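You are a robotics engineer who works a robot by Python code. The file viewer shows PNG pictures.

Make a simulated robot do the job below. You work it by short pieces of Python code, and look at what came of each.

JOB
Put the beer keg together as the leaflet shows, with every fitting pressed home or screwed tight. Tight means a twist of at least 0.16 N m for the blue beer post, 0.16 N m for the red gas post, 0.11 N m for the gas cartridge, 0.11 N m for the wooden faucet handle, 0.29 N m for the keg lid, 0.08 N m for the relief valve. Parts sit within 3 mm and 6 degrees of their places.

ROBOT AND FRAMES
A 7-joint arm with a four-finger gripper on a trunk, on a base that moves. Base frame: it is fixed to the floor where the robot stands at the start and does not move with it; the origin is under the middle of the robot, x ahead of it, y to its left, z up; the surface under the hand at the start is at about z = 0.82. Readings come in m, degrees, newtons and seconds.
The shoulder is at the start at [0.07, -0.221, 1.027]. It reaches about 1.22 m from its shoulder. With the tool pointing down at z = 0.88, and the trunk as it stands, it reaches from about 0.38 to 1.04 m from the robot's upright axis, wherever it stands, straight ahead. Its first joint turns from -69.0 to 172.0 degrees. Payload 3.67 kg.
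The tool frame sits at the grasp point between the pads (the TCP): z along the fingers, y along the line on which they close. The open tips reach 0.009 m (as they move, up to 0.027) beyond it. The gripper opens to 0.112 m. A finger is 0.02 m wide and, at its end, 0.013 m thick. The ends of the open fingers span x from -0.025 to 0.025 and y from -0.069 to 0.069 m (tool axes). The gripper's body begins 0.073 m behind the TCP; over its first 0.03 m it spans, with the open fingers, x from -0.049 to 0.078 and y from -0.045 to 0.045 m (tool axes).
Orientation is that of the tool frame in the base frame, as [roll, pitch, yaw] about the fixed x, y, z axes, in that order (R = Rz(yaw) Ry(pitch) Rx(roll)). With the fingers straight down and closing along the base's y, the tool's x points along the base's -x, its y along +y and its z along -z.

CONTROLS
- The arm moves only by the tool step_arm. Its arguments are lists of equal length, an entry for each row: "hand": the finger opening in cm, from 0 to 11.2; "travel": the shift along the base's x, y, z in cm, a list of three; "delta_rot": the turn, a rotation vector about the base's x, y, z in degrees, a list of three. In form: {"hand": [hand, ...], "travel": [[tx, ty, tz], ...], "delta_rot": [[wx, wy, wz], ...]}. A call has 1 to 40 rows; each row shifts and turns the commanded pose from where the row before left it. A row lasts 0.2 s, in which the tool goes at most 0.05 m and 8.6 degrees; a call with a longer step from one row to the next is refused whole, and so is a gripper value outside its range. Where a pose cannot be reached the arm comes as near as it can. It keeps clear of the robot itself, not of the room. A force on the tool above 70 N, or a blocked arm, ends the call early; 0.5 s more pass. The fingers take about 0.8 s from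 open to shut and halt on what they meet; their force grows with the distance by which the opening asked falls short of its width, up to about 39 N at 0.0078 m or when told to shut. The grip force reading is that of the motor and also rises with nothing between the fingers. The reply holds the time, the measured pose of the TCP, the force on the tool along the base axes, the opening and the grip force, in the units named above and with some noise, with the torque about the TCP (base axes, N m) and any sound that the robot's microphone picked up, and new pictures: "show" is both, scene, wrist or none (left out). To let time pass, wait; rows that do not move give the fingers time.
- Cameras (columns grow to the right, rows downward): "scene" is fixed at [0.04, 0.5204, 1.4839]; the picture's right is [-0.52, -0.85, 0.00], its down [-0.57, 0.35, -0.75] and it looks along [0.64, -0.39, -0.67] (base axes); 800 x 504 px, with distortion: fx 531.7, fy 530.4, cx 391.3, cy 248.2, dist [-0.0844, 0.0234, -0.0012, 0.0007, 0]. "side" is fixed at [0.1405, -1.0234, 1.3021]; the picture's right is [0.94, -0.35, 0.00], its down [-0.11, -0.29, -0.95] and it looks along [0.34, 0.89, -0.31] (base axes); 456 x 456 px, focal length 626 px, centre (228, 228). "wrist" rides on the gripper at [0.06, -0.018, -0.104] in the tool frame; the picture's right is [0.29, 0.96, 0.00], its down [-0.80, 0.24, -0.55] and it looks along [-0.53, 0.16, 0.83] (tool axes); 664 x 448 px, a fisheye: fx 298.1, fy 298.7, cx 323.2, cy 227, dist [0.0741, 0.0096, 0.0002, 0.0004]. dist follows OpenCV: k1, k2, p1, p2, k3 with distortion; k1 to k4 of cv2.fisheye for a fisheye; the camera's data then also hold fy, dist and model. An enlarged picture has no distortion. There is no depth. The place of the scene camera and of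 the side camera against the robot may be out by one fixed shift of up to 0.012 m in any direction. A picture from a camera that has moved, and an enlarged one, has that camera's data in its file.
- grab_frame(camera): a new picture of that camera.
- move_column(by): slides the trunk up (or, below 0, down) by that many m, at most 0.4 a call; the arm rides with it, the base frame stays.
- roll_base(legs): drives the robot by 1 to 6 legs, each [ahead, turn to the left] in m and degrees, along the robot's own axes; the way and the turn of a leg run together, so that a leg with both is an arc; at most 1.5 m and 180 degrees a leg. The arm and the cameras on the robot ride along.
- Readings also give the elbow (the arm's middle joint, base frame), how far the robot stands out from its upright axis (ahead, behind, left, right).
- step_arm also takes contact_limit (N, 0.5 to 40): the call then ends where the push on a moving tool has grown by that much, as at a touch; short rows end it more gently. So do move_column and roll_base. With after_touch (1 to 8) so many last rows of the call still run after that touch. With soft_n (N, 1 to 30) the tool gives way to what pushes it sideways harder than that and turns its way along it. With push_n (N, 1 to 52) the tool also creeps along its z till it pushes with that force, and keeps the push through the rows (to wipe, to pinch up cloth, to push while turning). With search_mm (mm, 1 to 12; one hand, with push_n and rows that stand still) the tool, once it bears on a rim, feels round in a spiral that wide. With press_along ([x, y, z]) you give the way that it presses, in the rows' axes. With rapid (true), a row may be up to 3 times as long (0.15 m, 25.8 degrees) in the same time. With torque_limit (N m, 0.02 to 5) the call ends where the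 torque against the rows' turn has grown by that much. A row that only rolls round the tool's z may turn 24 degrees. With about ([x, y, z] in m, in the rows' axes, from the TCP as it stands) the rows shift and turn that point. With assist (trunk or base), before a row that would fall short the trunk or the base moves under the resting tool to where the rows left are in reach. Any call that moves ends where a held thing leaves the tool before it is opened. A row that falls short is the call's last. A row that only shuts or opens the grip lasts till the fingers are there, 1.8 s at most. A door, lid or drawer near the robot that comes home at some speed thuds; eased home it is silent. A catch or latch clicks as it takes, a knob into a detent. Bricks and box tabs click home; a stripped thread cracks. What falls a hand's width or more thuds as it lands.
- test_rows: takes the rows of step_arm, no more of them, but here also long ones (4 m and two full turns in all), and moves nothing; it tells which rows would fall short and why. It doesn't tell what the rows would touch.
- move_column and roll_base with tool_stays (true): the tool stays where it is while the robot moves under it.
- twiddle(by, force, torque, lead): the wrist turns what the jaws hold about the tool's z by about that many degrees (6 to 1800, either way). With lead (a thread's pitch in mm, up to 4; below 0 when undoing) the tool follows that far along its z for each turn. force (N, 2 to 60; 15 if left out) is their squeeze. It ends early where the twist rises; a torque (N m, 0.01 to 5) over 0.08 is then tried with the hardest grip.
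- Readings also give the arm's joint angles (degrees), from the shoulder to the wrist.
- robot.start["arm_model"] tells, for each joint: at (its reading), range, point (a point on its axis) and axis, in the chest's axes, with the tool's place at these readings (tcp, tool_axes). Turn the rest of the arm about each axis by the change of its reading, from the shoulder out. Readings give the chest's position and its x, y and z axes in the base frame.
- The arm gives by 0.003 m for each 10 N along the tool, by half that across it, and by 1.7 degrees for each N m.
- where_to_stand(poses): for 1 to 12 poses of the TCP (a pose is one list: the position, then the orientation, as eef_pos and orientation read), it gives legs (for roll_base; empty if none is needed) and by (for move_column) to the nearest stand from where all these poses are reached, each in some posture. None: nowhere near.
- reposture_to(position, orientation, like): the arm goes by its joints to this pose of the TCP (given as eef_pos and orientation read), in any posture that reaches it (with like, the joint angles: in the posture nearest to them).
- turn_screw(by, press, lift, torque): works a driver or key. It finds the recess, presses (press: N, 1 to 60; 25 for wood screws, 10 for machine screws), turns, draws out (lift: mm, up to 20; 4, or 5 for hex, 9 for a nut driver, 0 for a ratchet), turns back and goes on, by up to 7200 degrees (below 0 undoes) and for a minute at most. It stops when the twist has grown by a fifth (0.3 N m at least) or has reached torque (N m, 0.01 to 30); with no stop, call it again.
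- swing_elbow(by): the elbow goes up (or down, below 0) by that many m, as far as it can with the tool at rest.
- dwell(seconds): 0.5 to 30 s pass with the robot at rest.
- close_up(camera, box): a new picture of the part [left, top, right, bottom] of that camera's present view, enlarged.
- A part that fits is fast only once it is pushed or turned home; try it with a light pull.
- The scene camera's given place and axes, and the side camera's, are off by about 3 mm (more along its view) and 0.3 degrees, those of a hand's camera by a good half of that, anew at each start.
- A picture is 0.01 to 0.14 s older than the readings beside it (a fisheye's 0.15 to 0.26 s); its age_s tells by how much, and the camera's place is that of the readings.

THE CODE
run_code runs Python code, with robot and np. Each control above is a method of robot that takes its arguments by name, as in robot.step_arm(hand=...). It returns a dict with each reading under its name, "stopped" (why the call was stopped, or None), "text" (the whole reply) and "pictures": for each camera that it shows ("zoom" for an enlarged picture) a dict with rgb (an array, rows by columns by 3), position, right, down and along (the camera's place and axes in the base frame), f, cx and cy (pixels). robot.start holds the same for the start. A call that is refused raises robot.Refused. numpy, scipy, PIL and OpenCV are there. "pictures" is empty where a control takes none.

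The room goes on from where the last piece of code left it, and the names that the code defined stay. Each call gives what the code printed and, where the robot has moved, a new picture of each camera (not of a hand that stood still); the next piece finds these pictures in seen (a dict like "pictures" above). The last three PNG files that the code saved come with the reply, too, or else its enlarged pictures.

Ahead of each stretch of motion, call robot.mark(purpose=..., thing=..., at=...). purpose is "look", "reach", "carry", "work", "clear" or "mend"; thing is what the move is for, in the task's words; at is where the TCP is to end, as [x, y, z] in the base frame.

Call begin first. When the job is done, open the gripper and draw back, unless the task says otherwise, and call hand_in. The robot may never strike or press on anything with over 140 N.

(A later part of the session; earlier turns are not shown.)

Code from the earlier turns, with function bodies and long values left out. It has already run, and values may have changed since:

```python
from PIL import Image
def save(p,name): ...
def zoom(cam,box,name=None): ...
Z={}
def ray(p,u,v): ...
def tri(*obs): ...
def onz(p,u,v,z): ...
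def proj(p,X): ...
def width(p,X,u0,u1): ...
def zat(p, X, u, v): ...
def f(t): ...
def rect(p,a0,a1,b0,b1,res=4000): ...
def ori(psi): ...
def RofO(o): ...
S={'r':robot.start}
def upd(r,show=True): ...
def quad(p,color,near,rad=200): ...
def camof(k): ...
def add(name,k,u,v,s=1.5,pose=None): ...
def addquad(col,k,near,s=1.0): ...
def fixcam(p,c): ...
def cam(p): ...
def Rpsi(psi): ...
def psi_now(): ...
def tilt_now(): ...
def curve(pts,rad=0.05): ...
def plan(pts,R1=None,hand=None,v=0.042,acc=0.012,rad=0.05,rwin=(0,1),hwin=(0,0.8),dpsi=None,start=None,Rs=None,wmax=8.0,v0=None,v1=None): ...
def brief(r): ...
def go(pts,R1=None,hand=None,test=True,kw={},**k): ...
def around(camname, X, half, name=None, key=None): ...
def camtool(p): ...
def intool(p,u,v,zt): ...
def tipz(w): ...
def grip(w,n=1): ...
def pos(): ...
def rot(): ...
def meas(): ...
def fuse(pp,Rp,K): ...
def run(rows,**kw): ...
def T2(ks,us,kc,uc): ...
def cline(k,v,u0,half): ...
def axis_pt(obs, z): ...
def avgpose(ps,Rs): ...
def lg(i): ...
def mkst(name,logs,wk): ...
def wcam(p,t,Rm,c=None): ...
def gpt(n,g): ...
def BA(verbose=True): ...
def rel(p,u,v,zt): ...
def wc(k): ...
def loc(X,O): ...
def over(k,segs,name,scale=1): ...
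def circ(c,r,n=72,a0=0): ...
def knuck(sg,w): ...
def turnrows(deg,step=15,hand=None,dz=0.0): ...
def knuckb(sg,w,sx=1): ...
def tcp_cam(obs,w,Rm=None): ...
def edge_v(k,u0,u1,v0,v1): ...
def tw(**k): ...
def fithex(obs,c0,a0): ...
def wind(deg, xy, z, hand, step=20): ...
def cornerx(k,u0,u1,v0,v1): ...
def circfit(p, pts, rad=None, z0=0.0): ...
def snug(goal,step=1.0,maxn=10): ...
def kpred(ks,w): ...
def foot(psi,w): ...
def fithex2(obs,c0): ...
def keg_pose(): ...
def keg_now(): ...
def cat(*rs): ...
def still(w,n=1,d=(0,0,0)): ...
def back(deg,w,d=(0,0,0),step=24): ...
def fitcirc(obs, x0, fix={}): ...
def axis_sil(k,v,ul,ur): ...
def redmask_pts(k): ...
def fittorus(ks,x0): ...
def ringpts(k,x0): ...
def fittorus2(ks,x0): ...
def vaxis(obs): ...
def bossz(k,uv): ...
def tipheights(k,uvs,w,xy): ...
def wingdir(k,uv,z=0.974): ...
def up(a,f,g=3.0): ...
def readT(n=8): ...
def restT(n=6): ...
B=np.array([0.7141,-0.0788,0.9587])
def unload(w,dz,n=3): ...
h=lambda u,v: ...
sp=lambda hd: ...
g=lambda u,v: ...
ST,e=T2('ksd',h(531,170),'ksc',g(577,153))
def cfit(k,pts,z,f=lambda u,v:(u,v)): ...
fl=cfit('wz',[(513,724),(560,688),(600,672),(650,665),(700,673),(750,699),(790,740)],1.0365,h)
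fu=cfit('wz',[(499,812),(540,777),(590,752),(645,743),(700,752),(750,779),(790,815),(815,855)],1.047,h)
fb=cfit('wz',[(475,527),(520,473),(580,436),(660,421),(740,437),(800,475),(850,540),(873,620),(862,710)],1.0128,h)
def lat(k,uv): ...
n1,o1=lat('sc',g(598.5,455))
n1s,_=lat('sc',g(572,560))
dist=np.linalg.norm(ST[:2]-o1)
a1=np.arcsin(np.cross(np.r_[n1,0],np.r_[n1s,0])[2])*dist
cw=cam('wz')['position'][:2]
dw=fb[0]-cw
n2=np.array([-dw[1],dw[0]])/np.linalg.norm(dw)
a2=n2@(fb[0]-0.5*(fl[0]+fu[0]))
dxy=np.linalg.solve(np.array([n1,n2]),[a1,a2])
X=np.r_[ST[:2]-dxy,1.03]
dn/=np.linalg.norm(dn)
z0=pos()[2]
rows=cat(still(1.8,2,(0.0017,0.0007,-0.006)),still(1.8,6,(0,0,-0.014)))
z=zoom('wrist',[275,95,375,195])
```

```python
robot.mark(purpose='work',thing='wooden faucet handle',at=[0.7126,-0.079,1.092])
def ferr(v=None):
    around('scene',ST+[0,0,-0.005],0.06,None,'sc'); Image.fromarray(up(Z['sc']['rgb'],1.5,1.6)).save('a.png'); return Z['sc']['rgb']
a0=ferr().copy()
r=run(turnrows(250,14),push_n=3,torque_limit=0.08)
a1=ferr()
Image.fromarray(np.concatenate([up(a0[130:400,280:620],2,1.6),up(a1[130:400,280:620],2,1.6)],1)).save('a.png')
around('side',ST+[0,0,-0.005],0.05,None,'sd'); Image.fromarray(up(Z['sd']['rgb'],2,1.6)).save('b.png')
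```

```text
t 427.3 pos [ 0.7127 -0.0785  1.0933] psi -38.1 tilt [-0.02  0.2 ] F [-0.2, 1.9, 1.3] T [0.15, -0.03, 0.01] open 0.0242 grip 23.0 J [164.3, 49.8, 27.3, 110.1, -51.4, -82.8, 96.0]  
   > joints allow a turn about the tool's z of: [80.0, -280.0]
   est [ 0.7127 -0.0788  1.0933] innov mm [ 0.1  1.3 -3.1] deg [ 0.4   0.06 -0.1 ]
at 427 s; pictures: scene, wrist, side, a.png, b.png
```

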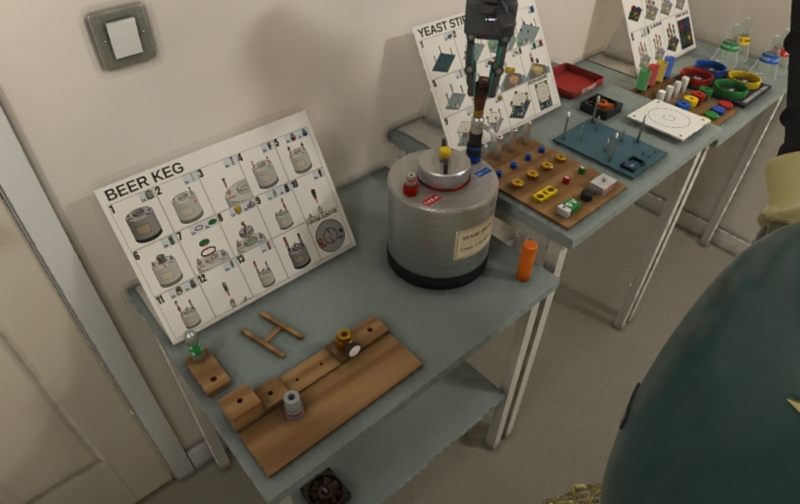

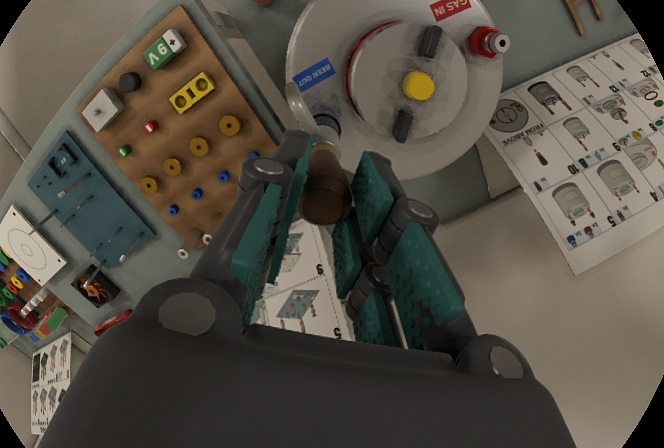

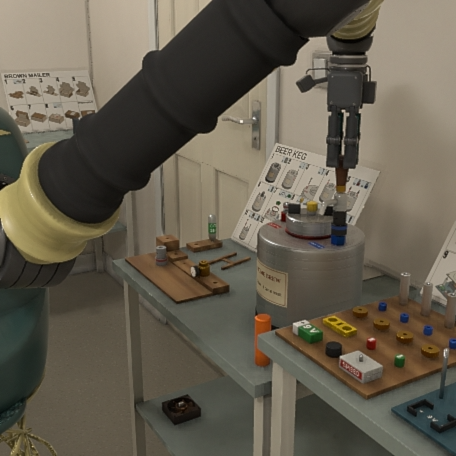

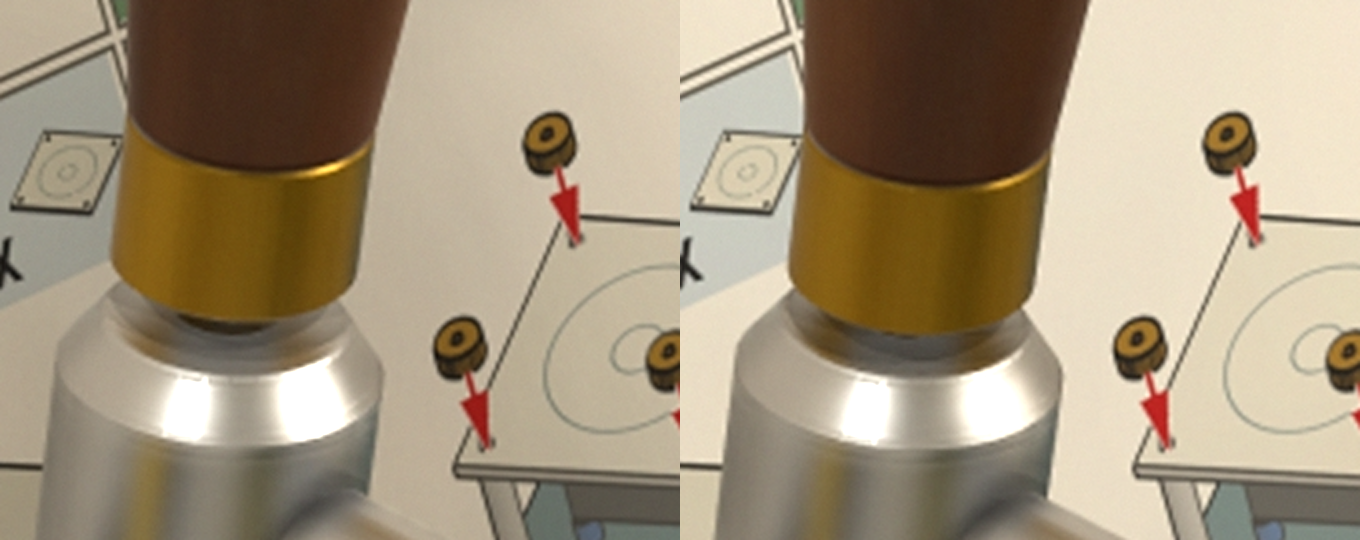

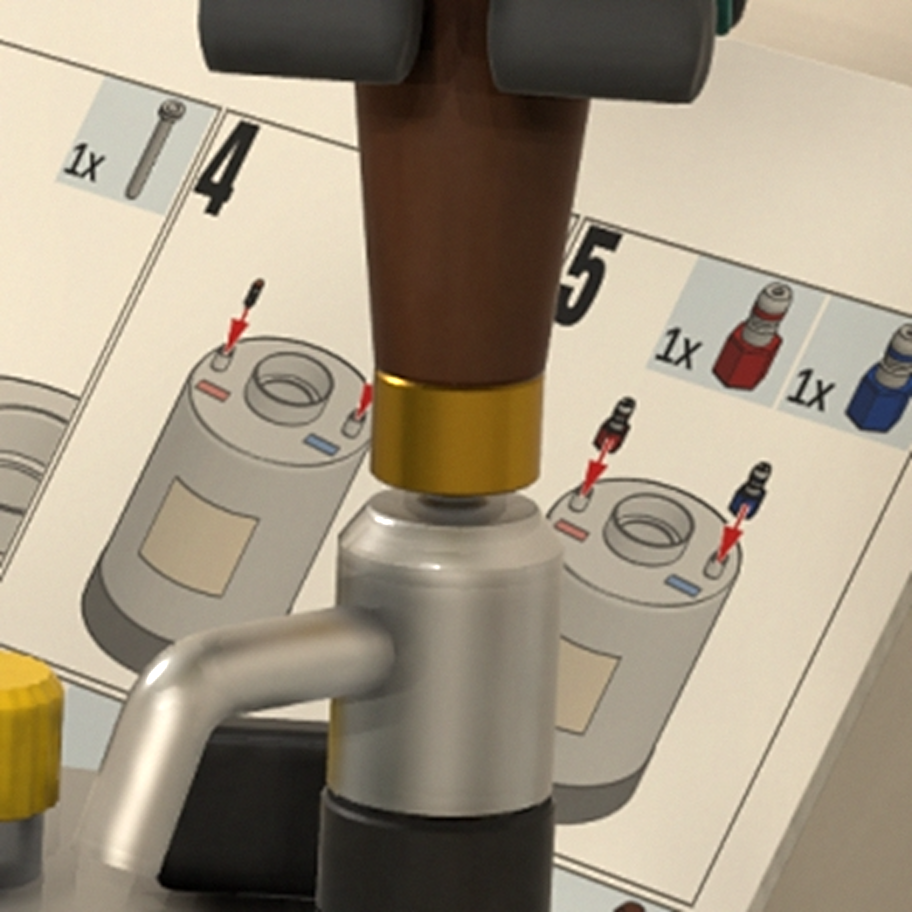

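```python
def stroke(psi0,deg,wo,wc,pitch,lim=0.07,step=14,d=(0,0,0)):
    dd=(psi0-psi_now())%360
    r=run(cat(still(wo,1),back(dd,wo,d),still(wc,1)))
    if r['stopped']: return r
    return run(turnrows(deg,step,dz=pitch*deg/360),torque_limit=lim)
for i in range(2):
    r=stroke(212,260,3.2,1.8,0.0015)
    if r['stopped']: break
around('side',ST+[0,0,-0.005],0.05,None,'sd'); Image.fromarray(up(Z['sd']['rgb'],2,1.6)).save('b.png')
```

```text
t 431.3 pos [ 0.7124 -0.0781  1.0927] psi -147.9 tilt [ 0.06 -0.09] F [-0.4, -0.7, -0.4] T [-0.03, 0.04, -0.01] open 0.0245 grip 23.2 J [140.9, 63.0, 61.3, 110.0, -63.7, -99.8, -143.9]  
   > joints allow a turn about the tool's z of: [330.0, -30.0]
   est [ 0.7126 -0.0786  1.0932] innov mm [-0.3  0.7 -0.6] deg [-0.17  0.53  0.3 ]
t 435.6 pos [ 0.7115 -0.079   1.0909] psi -48.0 tilt [0.11 0.04] F [1.4, -0.5, 0.4] T [-0.02, -0.08, 0.02] open 0.0245 grip 23.3 J [157.2, 56.3, 38.8, 110.4, -57.4, -89.4, 111.0]  
   > joints allow a turn about the tool's z of: [70.0, -290.0]
   est [ 0.7123 -0.0787  1.0918] innov mm [-1.1 -0.4 -1.2] deg [-0.16 -0.13 -0.17]
t 439.6 pos [ 0.7116 -0.0785  1.0906] psi -148.0 tilt [-0.   -0.06] F [0.8, -0.5, 1.9] T [0.0, -0.05, 0.04] open 0.024 grip 22.5 J [134.7, 64.5, 69.1, 110.3, -65.6, -102.4, -142.0]  
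   > joints allow a turn about the tool's z of: [330.0, -30.0]
   est [ 0.7121 -0.0786  1.0915] innov mm [-0.7  0.2 -1.2] deg [ 0.2   0.07 -0.1 ]
t 443.8 pos [ 0.7113 -0.0792  1.0898] psi -48.0 tilt [0.09 0.08] F [1.3, 0.2, 3.9] T [0.02, -0.08, 0.01] open 0.024 grip 21.9 J [156.7, 56.8, 39.6, 110.5, -57.6, -89.6, 111.2]  
   > joints allow a turn about the tool's z of: [70.0, -290.0]
   est [ 0.7119 -0.0788  1.0902] innov mm [-0.8 -0.6 -0.6] deg [ 0.26 -0.09 -0.08]
at 444 s; pictures: scene, wrist, side, b.png
```

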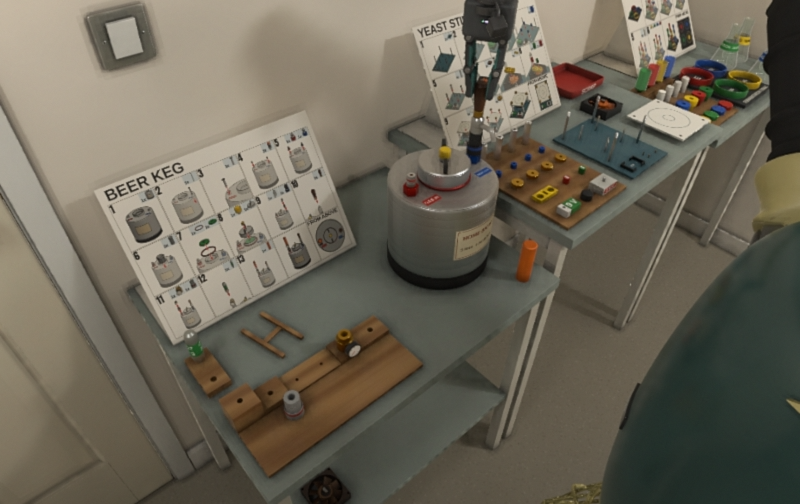

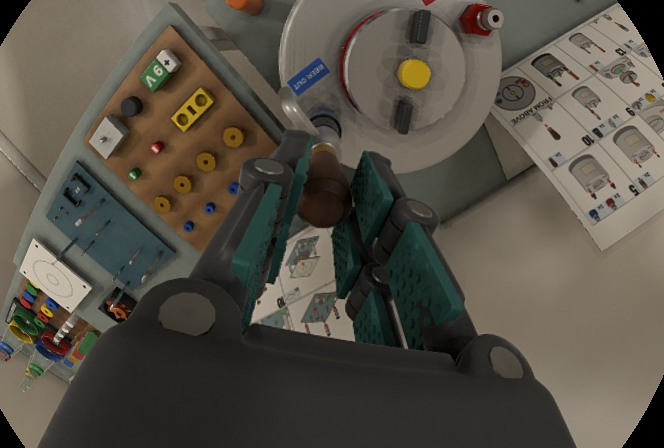

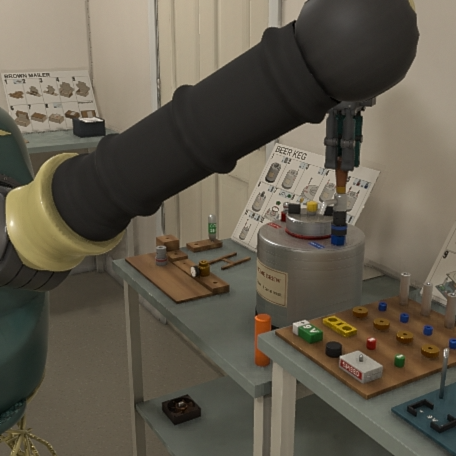

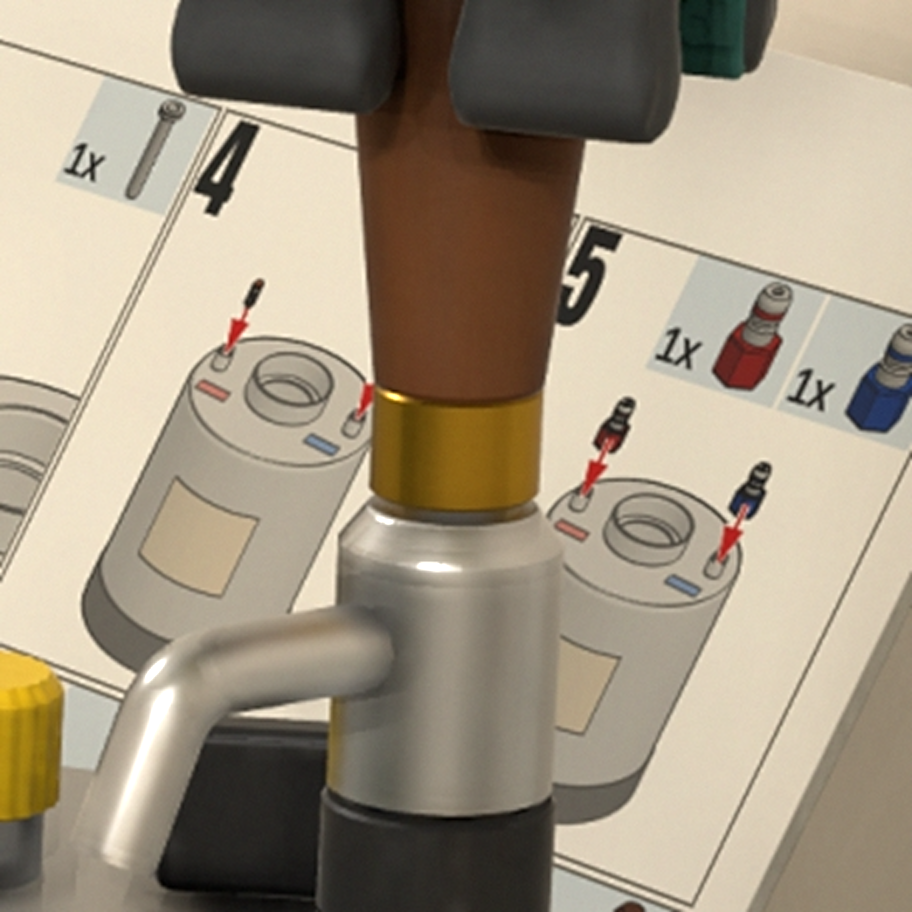

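```python
r=stroke(212,260,3.2,1.8,0.00125,d=(0.0002,0,0.0012))
if not r['stopped']:
    r=stroke(212,260,3.2,1.8,0.00125,step=10,d=(0,0,0.0003))
around('side',ST+[0,0,-0.005],0.05,None,'sd'); Image.fromarray(up(Z['sd']['rgb'],2,1.6)).save('b.png')
a1=ferr()
```

```text
t 448.6 pos [ 0.713  -0.0783  1.0907] psi -148.0 tilt [-0.05 -0.02] F [-1.1, 0.6, -0.9] T [0.05, 0.1, 0.0] open 0.0244 grip 22.2 J [135.3, 64.4, 68.4, 110.1, -65.3, -102.1, -142.7]  
   > joints allow a turn about the tool's z of: [330.0, -30.0]
   est [ 0.7124 -0.0787  1.0913] innov mm [ 0.9  0.5 -0.7] deg [0.33 0.44 0.2 ]
t 452.8 pos [ 0.7114 -0.0793  1.0904] psi -47.8 tilt [ 0.07 -0.02] F [0.6, 0.3, 0.8] T [0.01, -0.06, 0.02] open 0.0244 grip 22.5 J [156.7, 56.7, 39.6, 110.6, -57.7, -89.6, 110.8]  
   > joints allow a turn about the tool's z of: [70.0, -290.0]
   est [ 0.7121 -0.0788  1.0904] innov mm [-1.  -0.6  0. ] deg [ 0.11 -0.19  0.45]
t 457.0 pos [ 0.7126 -0.0791  1.0914] psi -148.0 tilt [-0.1  -0.07] F [-0.3, -0.7, -0.1] T [-0.01, 0.0, 0.03] open 0.0244 grip 22.8 J [135.3, 64.3, 68.4, 110.2, -65.3, -102.2, -142.3]  
   > joints allow a turn about the tool's z of: [330.0, -30.0]
   est [ 0.7122 -0.0789  1.0909] innov mm [ 0.5 -0.3  0.7] deg [-0.01  0.28 -0.  ]
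t 458.4 pos [ 0.7119 -0.0788  1.0907] psi 177.0 tilt [-0.09  0.24] F [0.3, 0.0, 0.1] T [0.03, -0.03, -0.02] open 0.0244 grip 21.9 J [137.7, 64.0, 65.4, 110.4, -64.7, -100.8, -107.8] STOP stopped in row 5: the torque grew by the amount asked; the commanded pose is now the measured one
   > joints allow a turn about the tool's z of: [300.0, -60.0]
   > heard: pop
   > stopped in row 5: the torque grew by the amount asked; the commanded pose is now the measured one
   est [ 0.712  -0.0788  1.0905] innov mm [-0.3  0.1  0.8] deg [   0.19    0.34 -135.  ]
at 458 s; pictures: scene, wrist, side, b.png, a.png
```

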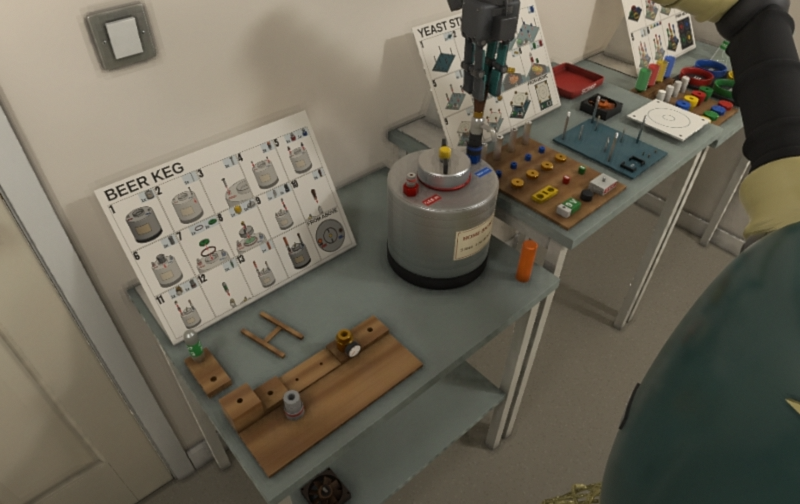

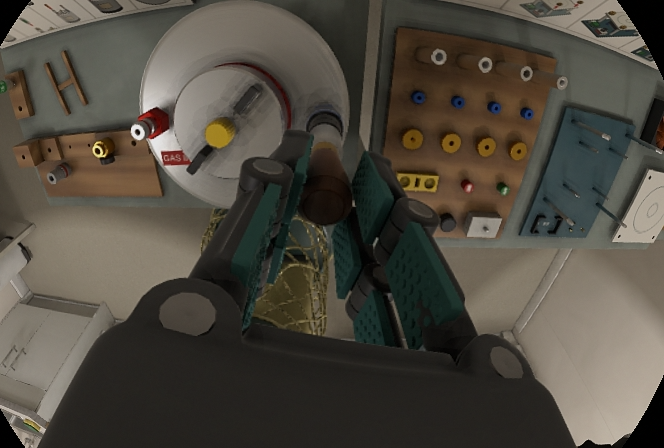

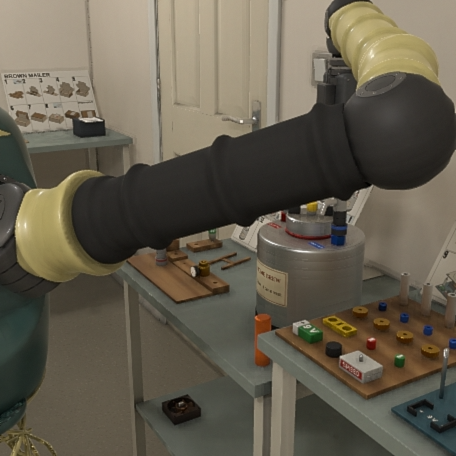

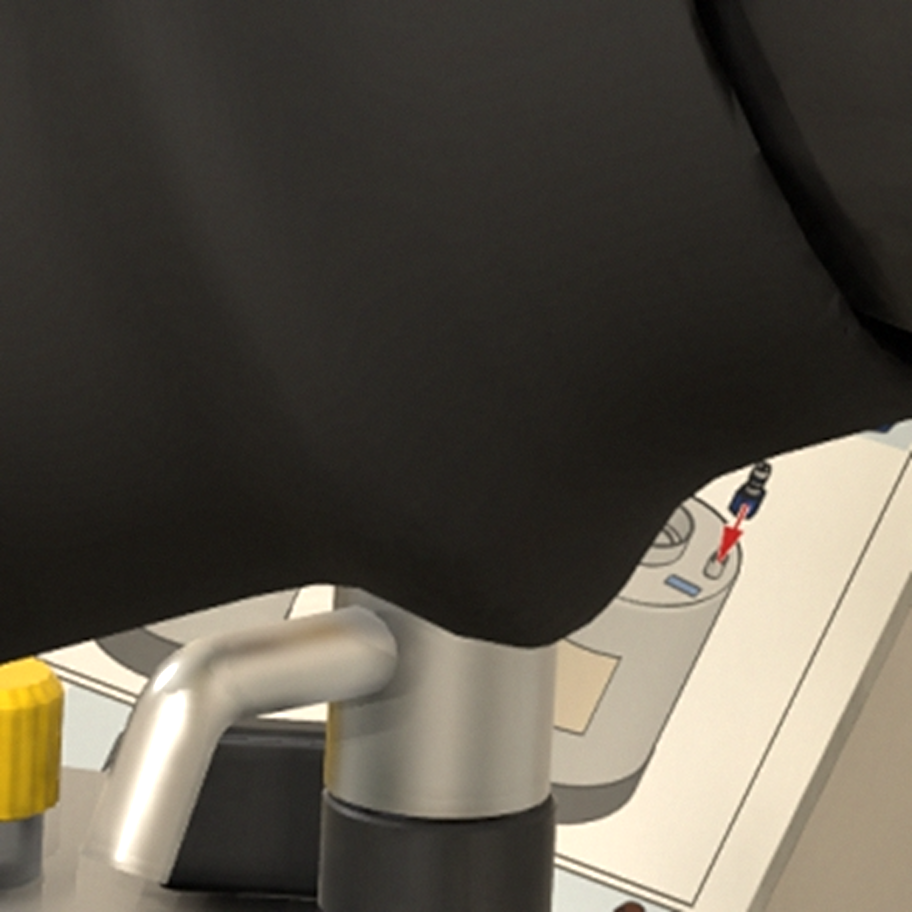

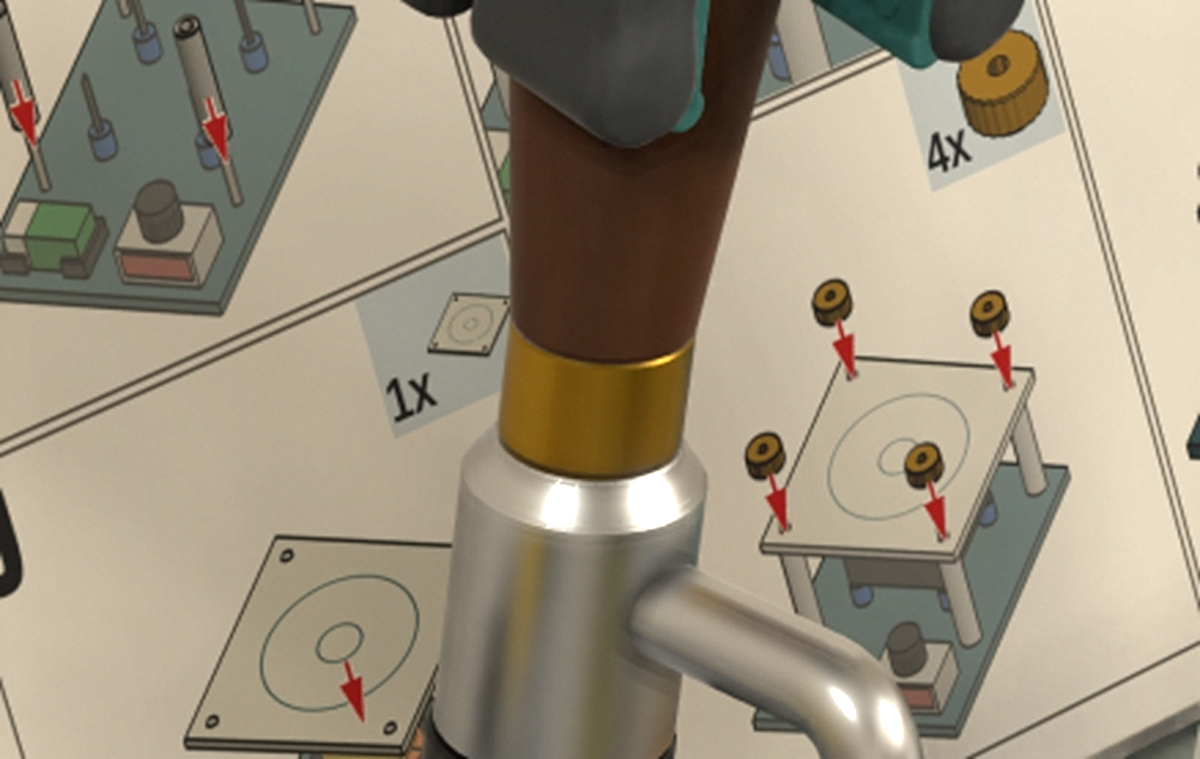

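```python
print(S['r']['text'])
ok1=Z['ksd']['rgb']; ok2=Z['ksc']['rgb']
around('scene',B+[-0.01,0,0.04],0.08,None,'ksc2'); around('side',B+[-0.01,0,0.035],0.055,None,'ksd2')
Image.fromarray(up(Z['ksd2']['rgb'],2,1.6)).save('b.png'); Image.fromarray(up(Z['ksc2']['rgb'],1.5,1.6)).save('a.png')
around('side',B+[0,0,-0.005],0.04,None,'ksd3'); Image.fromarray(up(Z['ksd3']['rgb'],2,1.8)).save('c.png')
```

```text
time: 458.4
eef_pos: [0.7119, -0.0788, 1.0907]
orientation: [-179.7, 0.1, -3.0]
wrist_force: [0.3, 0.0, 0.1]
torque: [0.03, -0.03, -0.02]
opening: 0.0244
grip_force: 21.9
joint angles: [137.7, 64.0, 65.4, 110.4, -64.7, -100.8, -107.8]
elbow: [0.5154, -0.5049, 1.204]
joints allow a turn about the tool's z of: [300.0, -60.0]
trunk travel left (down, up): [-0.473, 0.367]
robot x, y, heading: [-0.0001, -0.0022, 25.1]
stands out: [0.698, 0.28, 0.3, 0.767]
chest position: [0.0002, -0.0011, 1.0248]
chest axes: [[0.9076, 0.4199, -0.0002], [-0.4199, 0.9076, 0.0007], [0.0005, -0.0005, 1.0]]
heard: pop
stopped in row 5: the torque grew by the amount asked; the commanded pose is now the measured one
at 458 s; pictures: b.png, a.png, c.png
```

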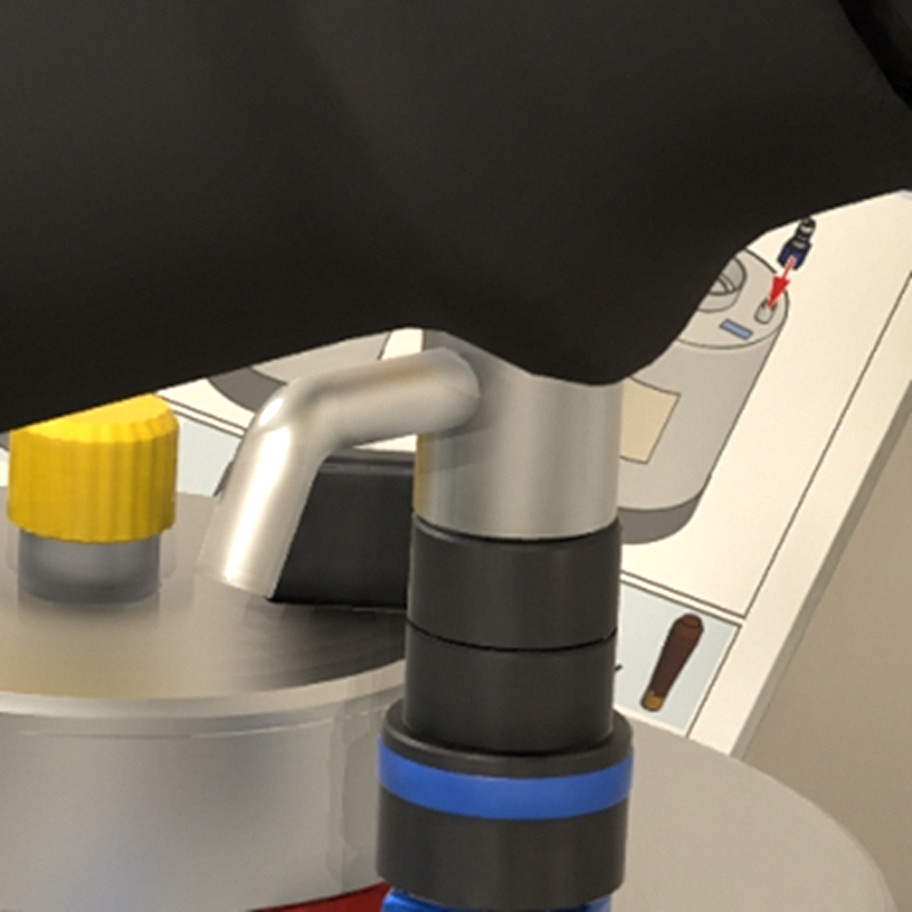

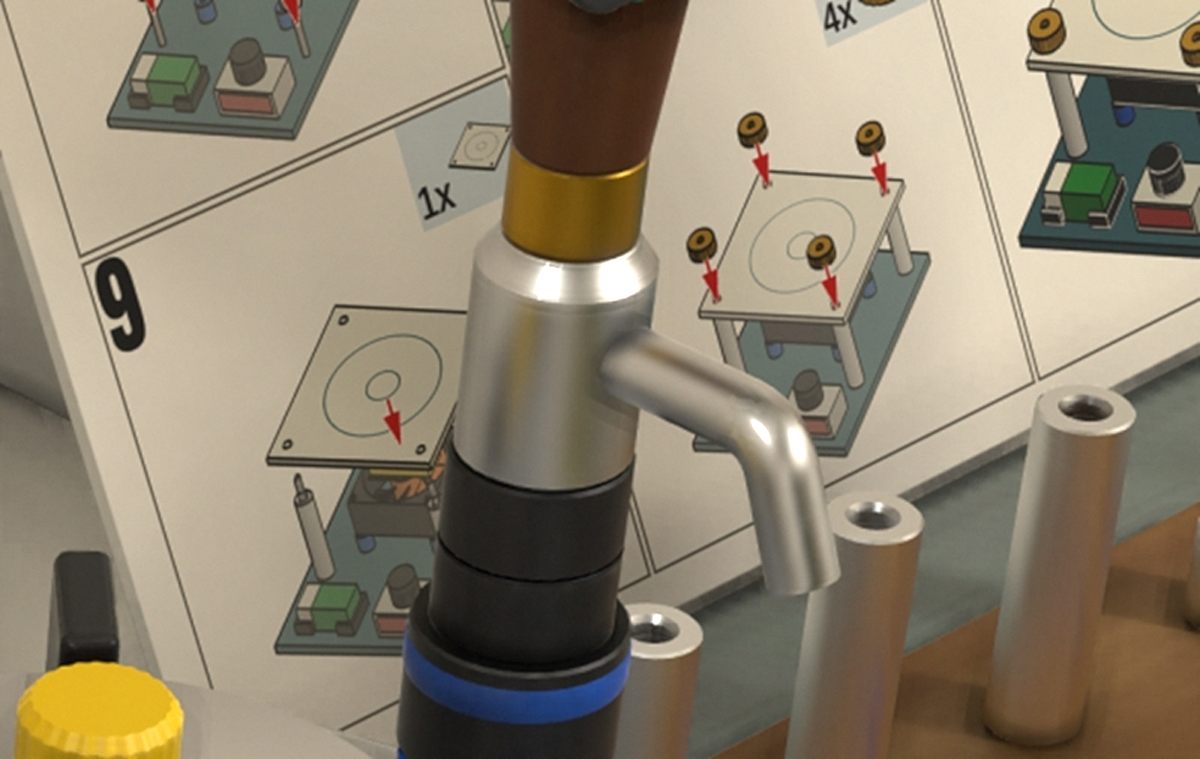

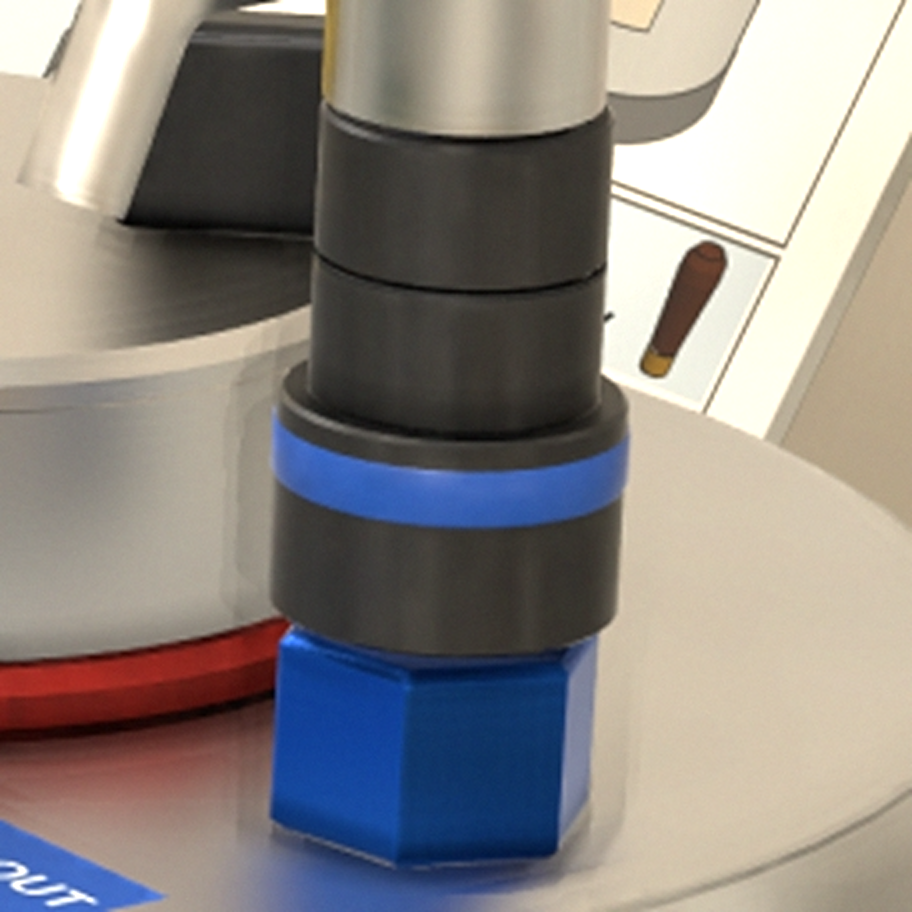

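```python
def spout(ks,us,kc,uc,ax):
    Y,e=T2(ks,us,kc,uc); d=Y[:2]-ax[:2]; return np.degrees(np.arctan2(d[1],d[0]))+180,np.linalg.norm(d),e
print(spout('ksd2',h(239,582),'ksc2',g(802,581),ST))
robot.mark(purpose='mend',thing='faucet',at=[0.712,-0.0788,1.0905])
r=run(cat(still(1.5,1),turnrows(3.0,1.0,hand=1.5)))
around('scene',B+[-0.01,0,0.04],0.08,None,'ksc2'); Image.fromarray(up(Z['ksc2']['rgb'],1.5,1.6)).save('a.png')
```

```text
(np.float64(12.989624847104409), np.float64(0.04340437124219645), np.float64(0.31))
t 459.5 pos [ 0.7122 -0.0785  1.0911] psi 174.1 tilt [-0.01  0.21] F [-0.2, -0.2, -0.1] T [-0.02, 0.04, 0.0] open 0.0244 grip 37.6 J [138.1, 63.9, 65.0, 110.5, -64.9, -100.7, -105.1]  
   > joints allow a turn about the tool's z of: [290.0, -70.0]
   est [ 0.712  -0.0787  1.0907] innov mm [0.2 0.3 0.6] deg [-0.17 -0.29  0.4 ]
at 459 s; pictures: scene, wrist, side, a.png
```

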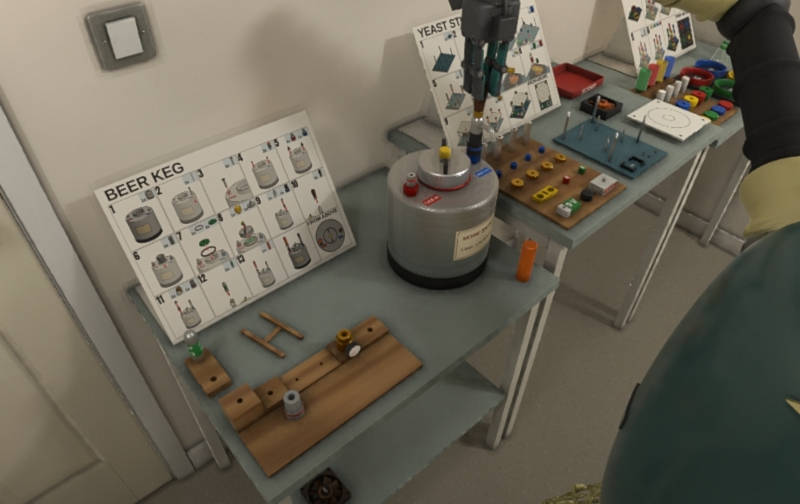

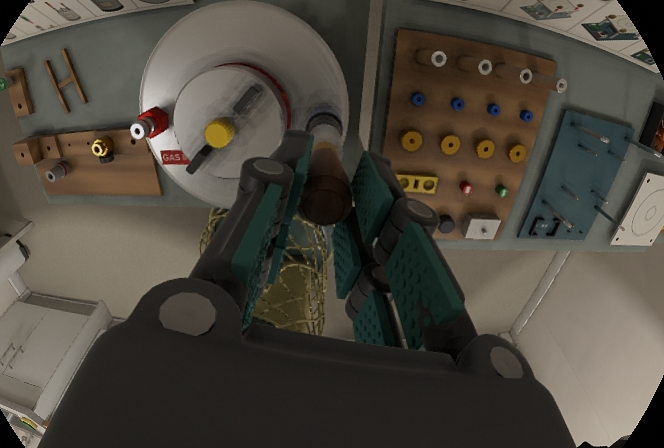

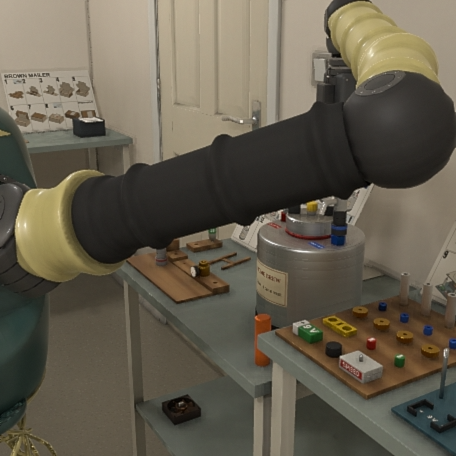

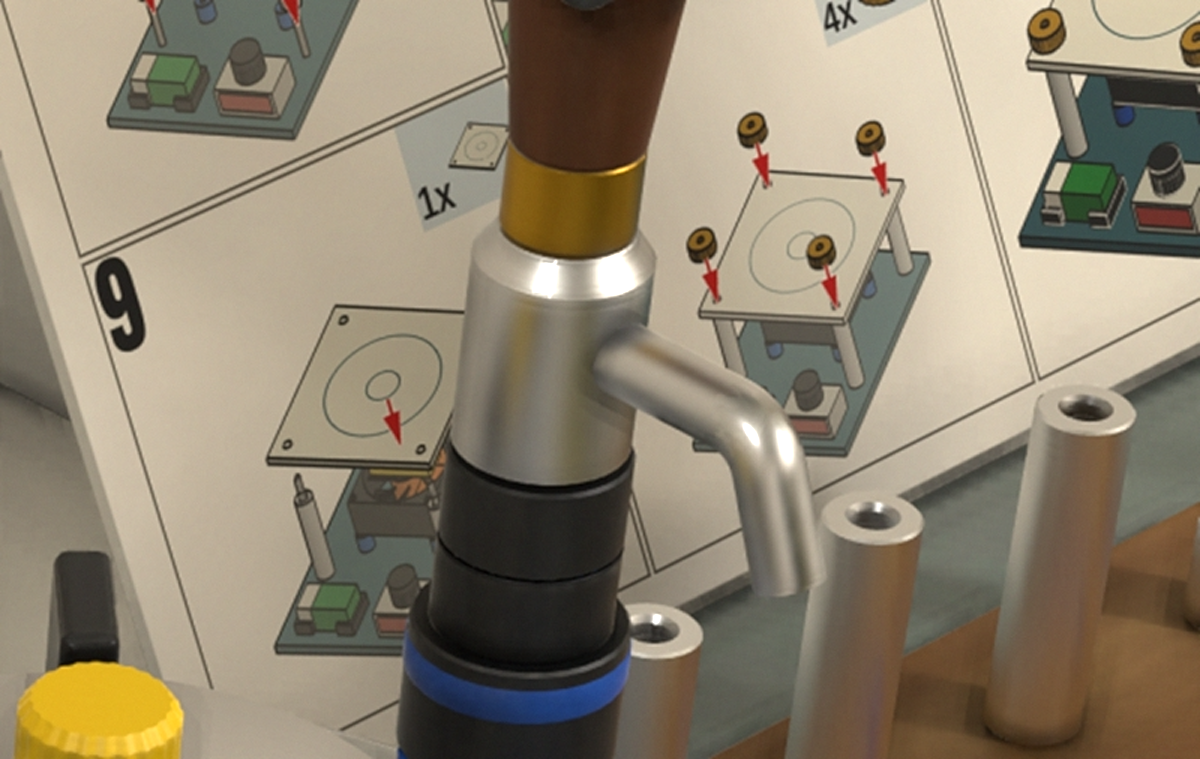

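```python
r=run(still(1.5,6),push_n=22)
around('scene',B+[-0.01,0,0.04],0.08,None,'ksc2'); Image.fromarray(up(Z['ksc2']['rgb'],1.5,1.6)).save('a.png')
```

```text
t 460.8 pos [ 0.7105 -0.0776  1.0893] psi 174.3 tilt [0.52 0.39] F [0.3, 0.0, 22.4] T [0.01, -0.09, 0.01] open 0.0244 grip 37.9 J [138.1, 64.1, 64.9, 110.8, -65.2, -100.2, -105.0]  
   > mean force: [0.71, -0.18, 17.27]
   > joints allow a turn about the tool's z of: [290.0, -70.0]
   est [ 0.7108 -0.0778  1.0896] innov mm [-1.5  1.1 -1.4] deg [ 0.23 -0.65  0.2 ]
at 461 s; pictures: scene, wrist, side, a.png
```

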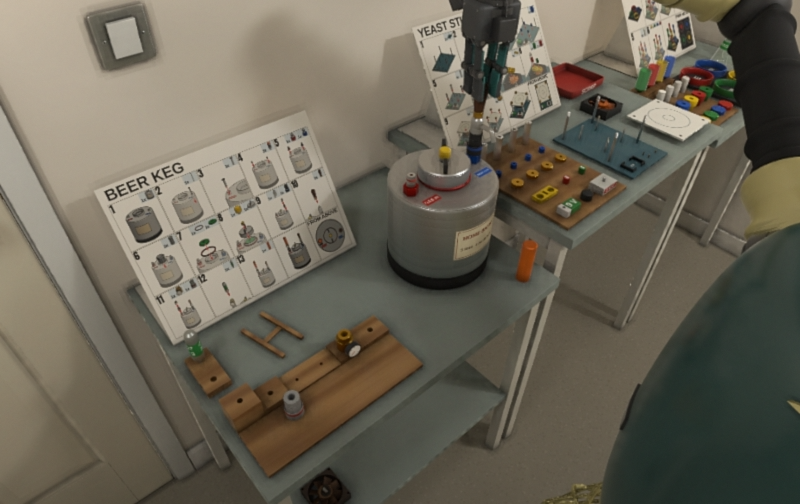

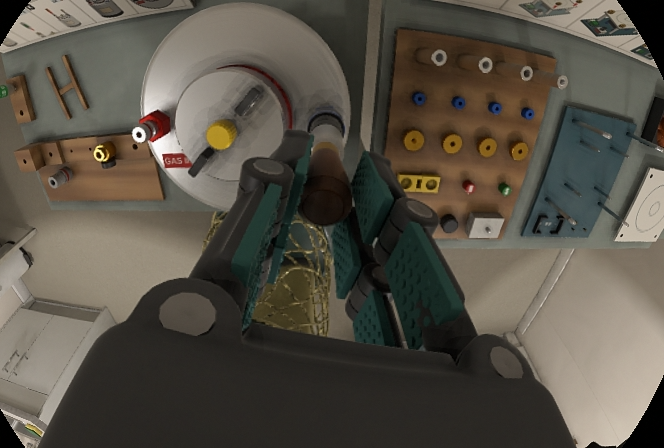

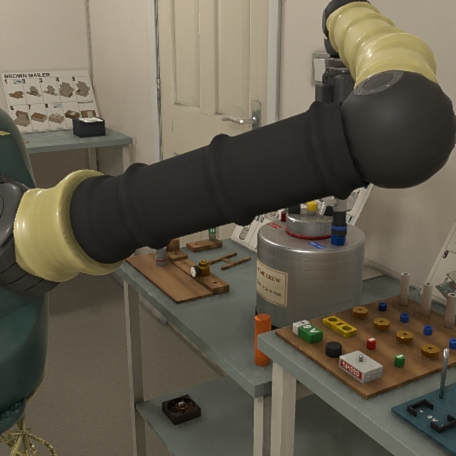

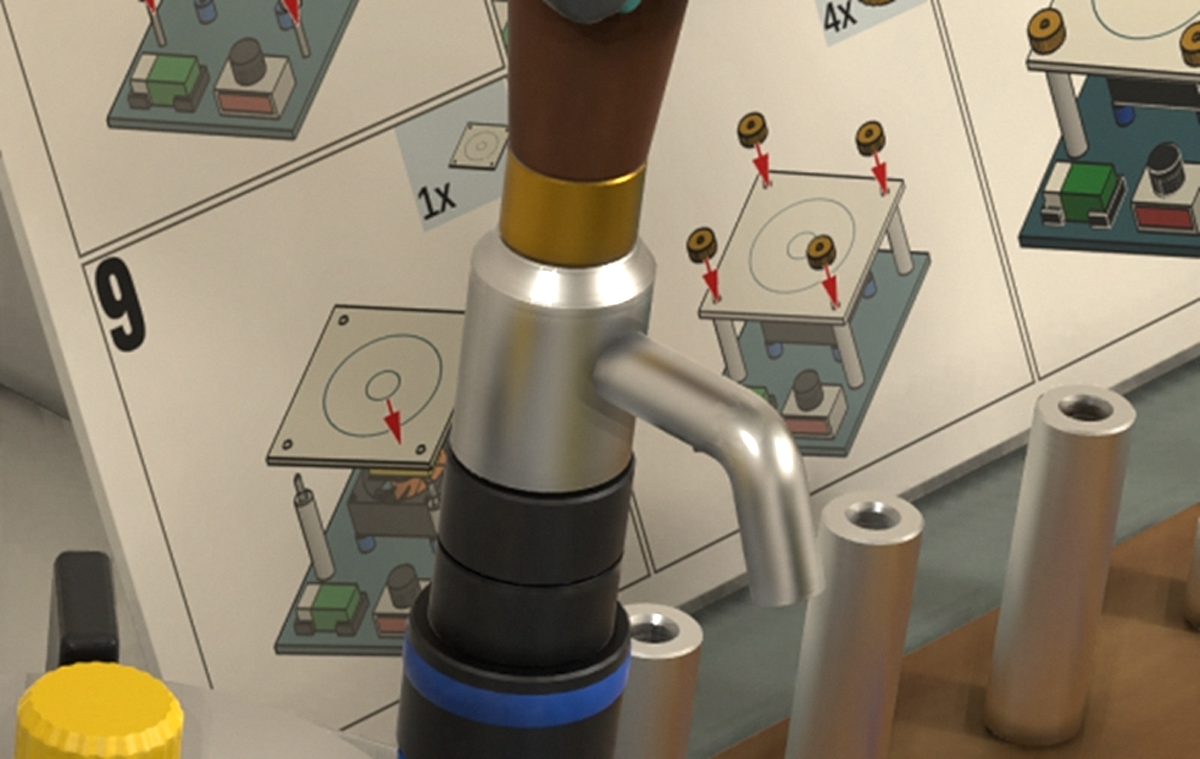

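```python
r=run(still(1.5,6),push_n=32)
around('scene',B+[-0.01,0,0.04],0.08,None,'ksc2'); Image.fromarray(up(Z['ksc2']['rgb'],1.5,1.6)).save('a.png')
around('side',B+[0,0,-0.005],0.04,None,'ksd4'); Image.fromarray(up(Z['ksd4']['rgb'],2,1.8)).save('c.png')
```

```text
t 462.4 pos [ 0.71   -0.0781  1.0816] psi 174.3 tilt [0.54 0.44] F [1.3, 0.2, 21.3] T [0.02, -0.08, 0.02] open 0.0238 grip 36.5 J [137.8, 64.4, 64.5, 111.5, -65.6, -99.6, -104.9]  
   > mean force: [0.29, 0.2, 23.97]
   > joints allow a turn about the tool's z of: [290.0, -70.0]
   est [ 0.7102 -0.078   1.0816] innov mm [-0.8 -0.3 -8. ] deg [ 0.06 -0.03  0.04]
at 462 s; pictures: scene, wrist, side, a.png, c.png
```

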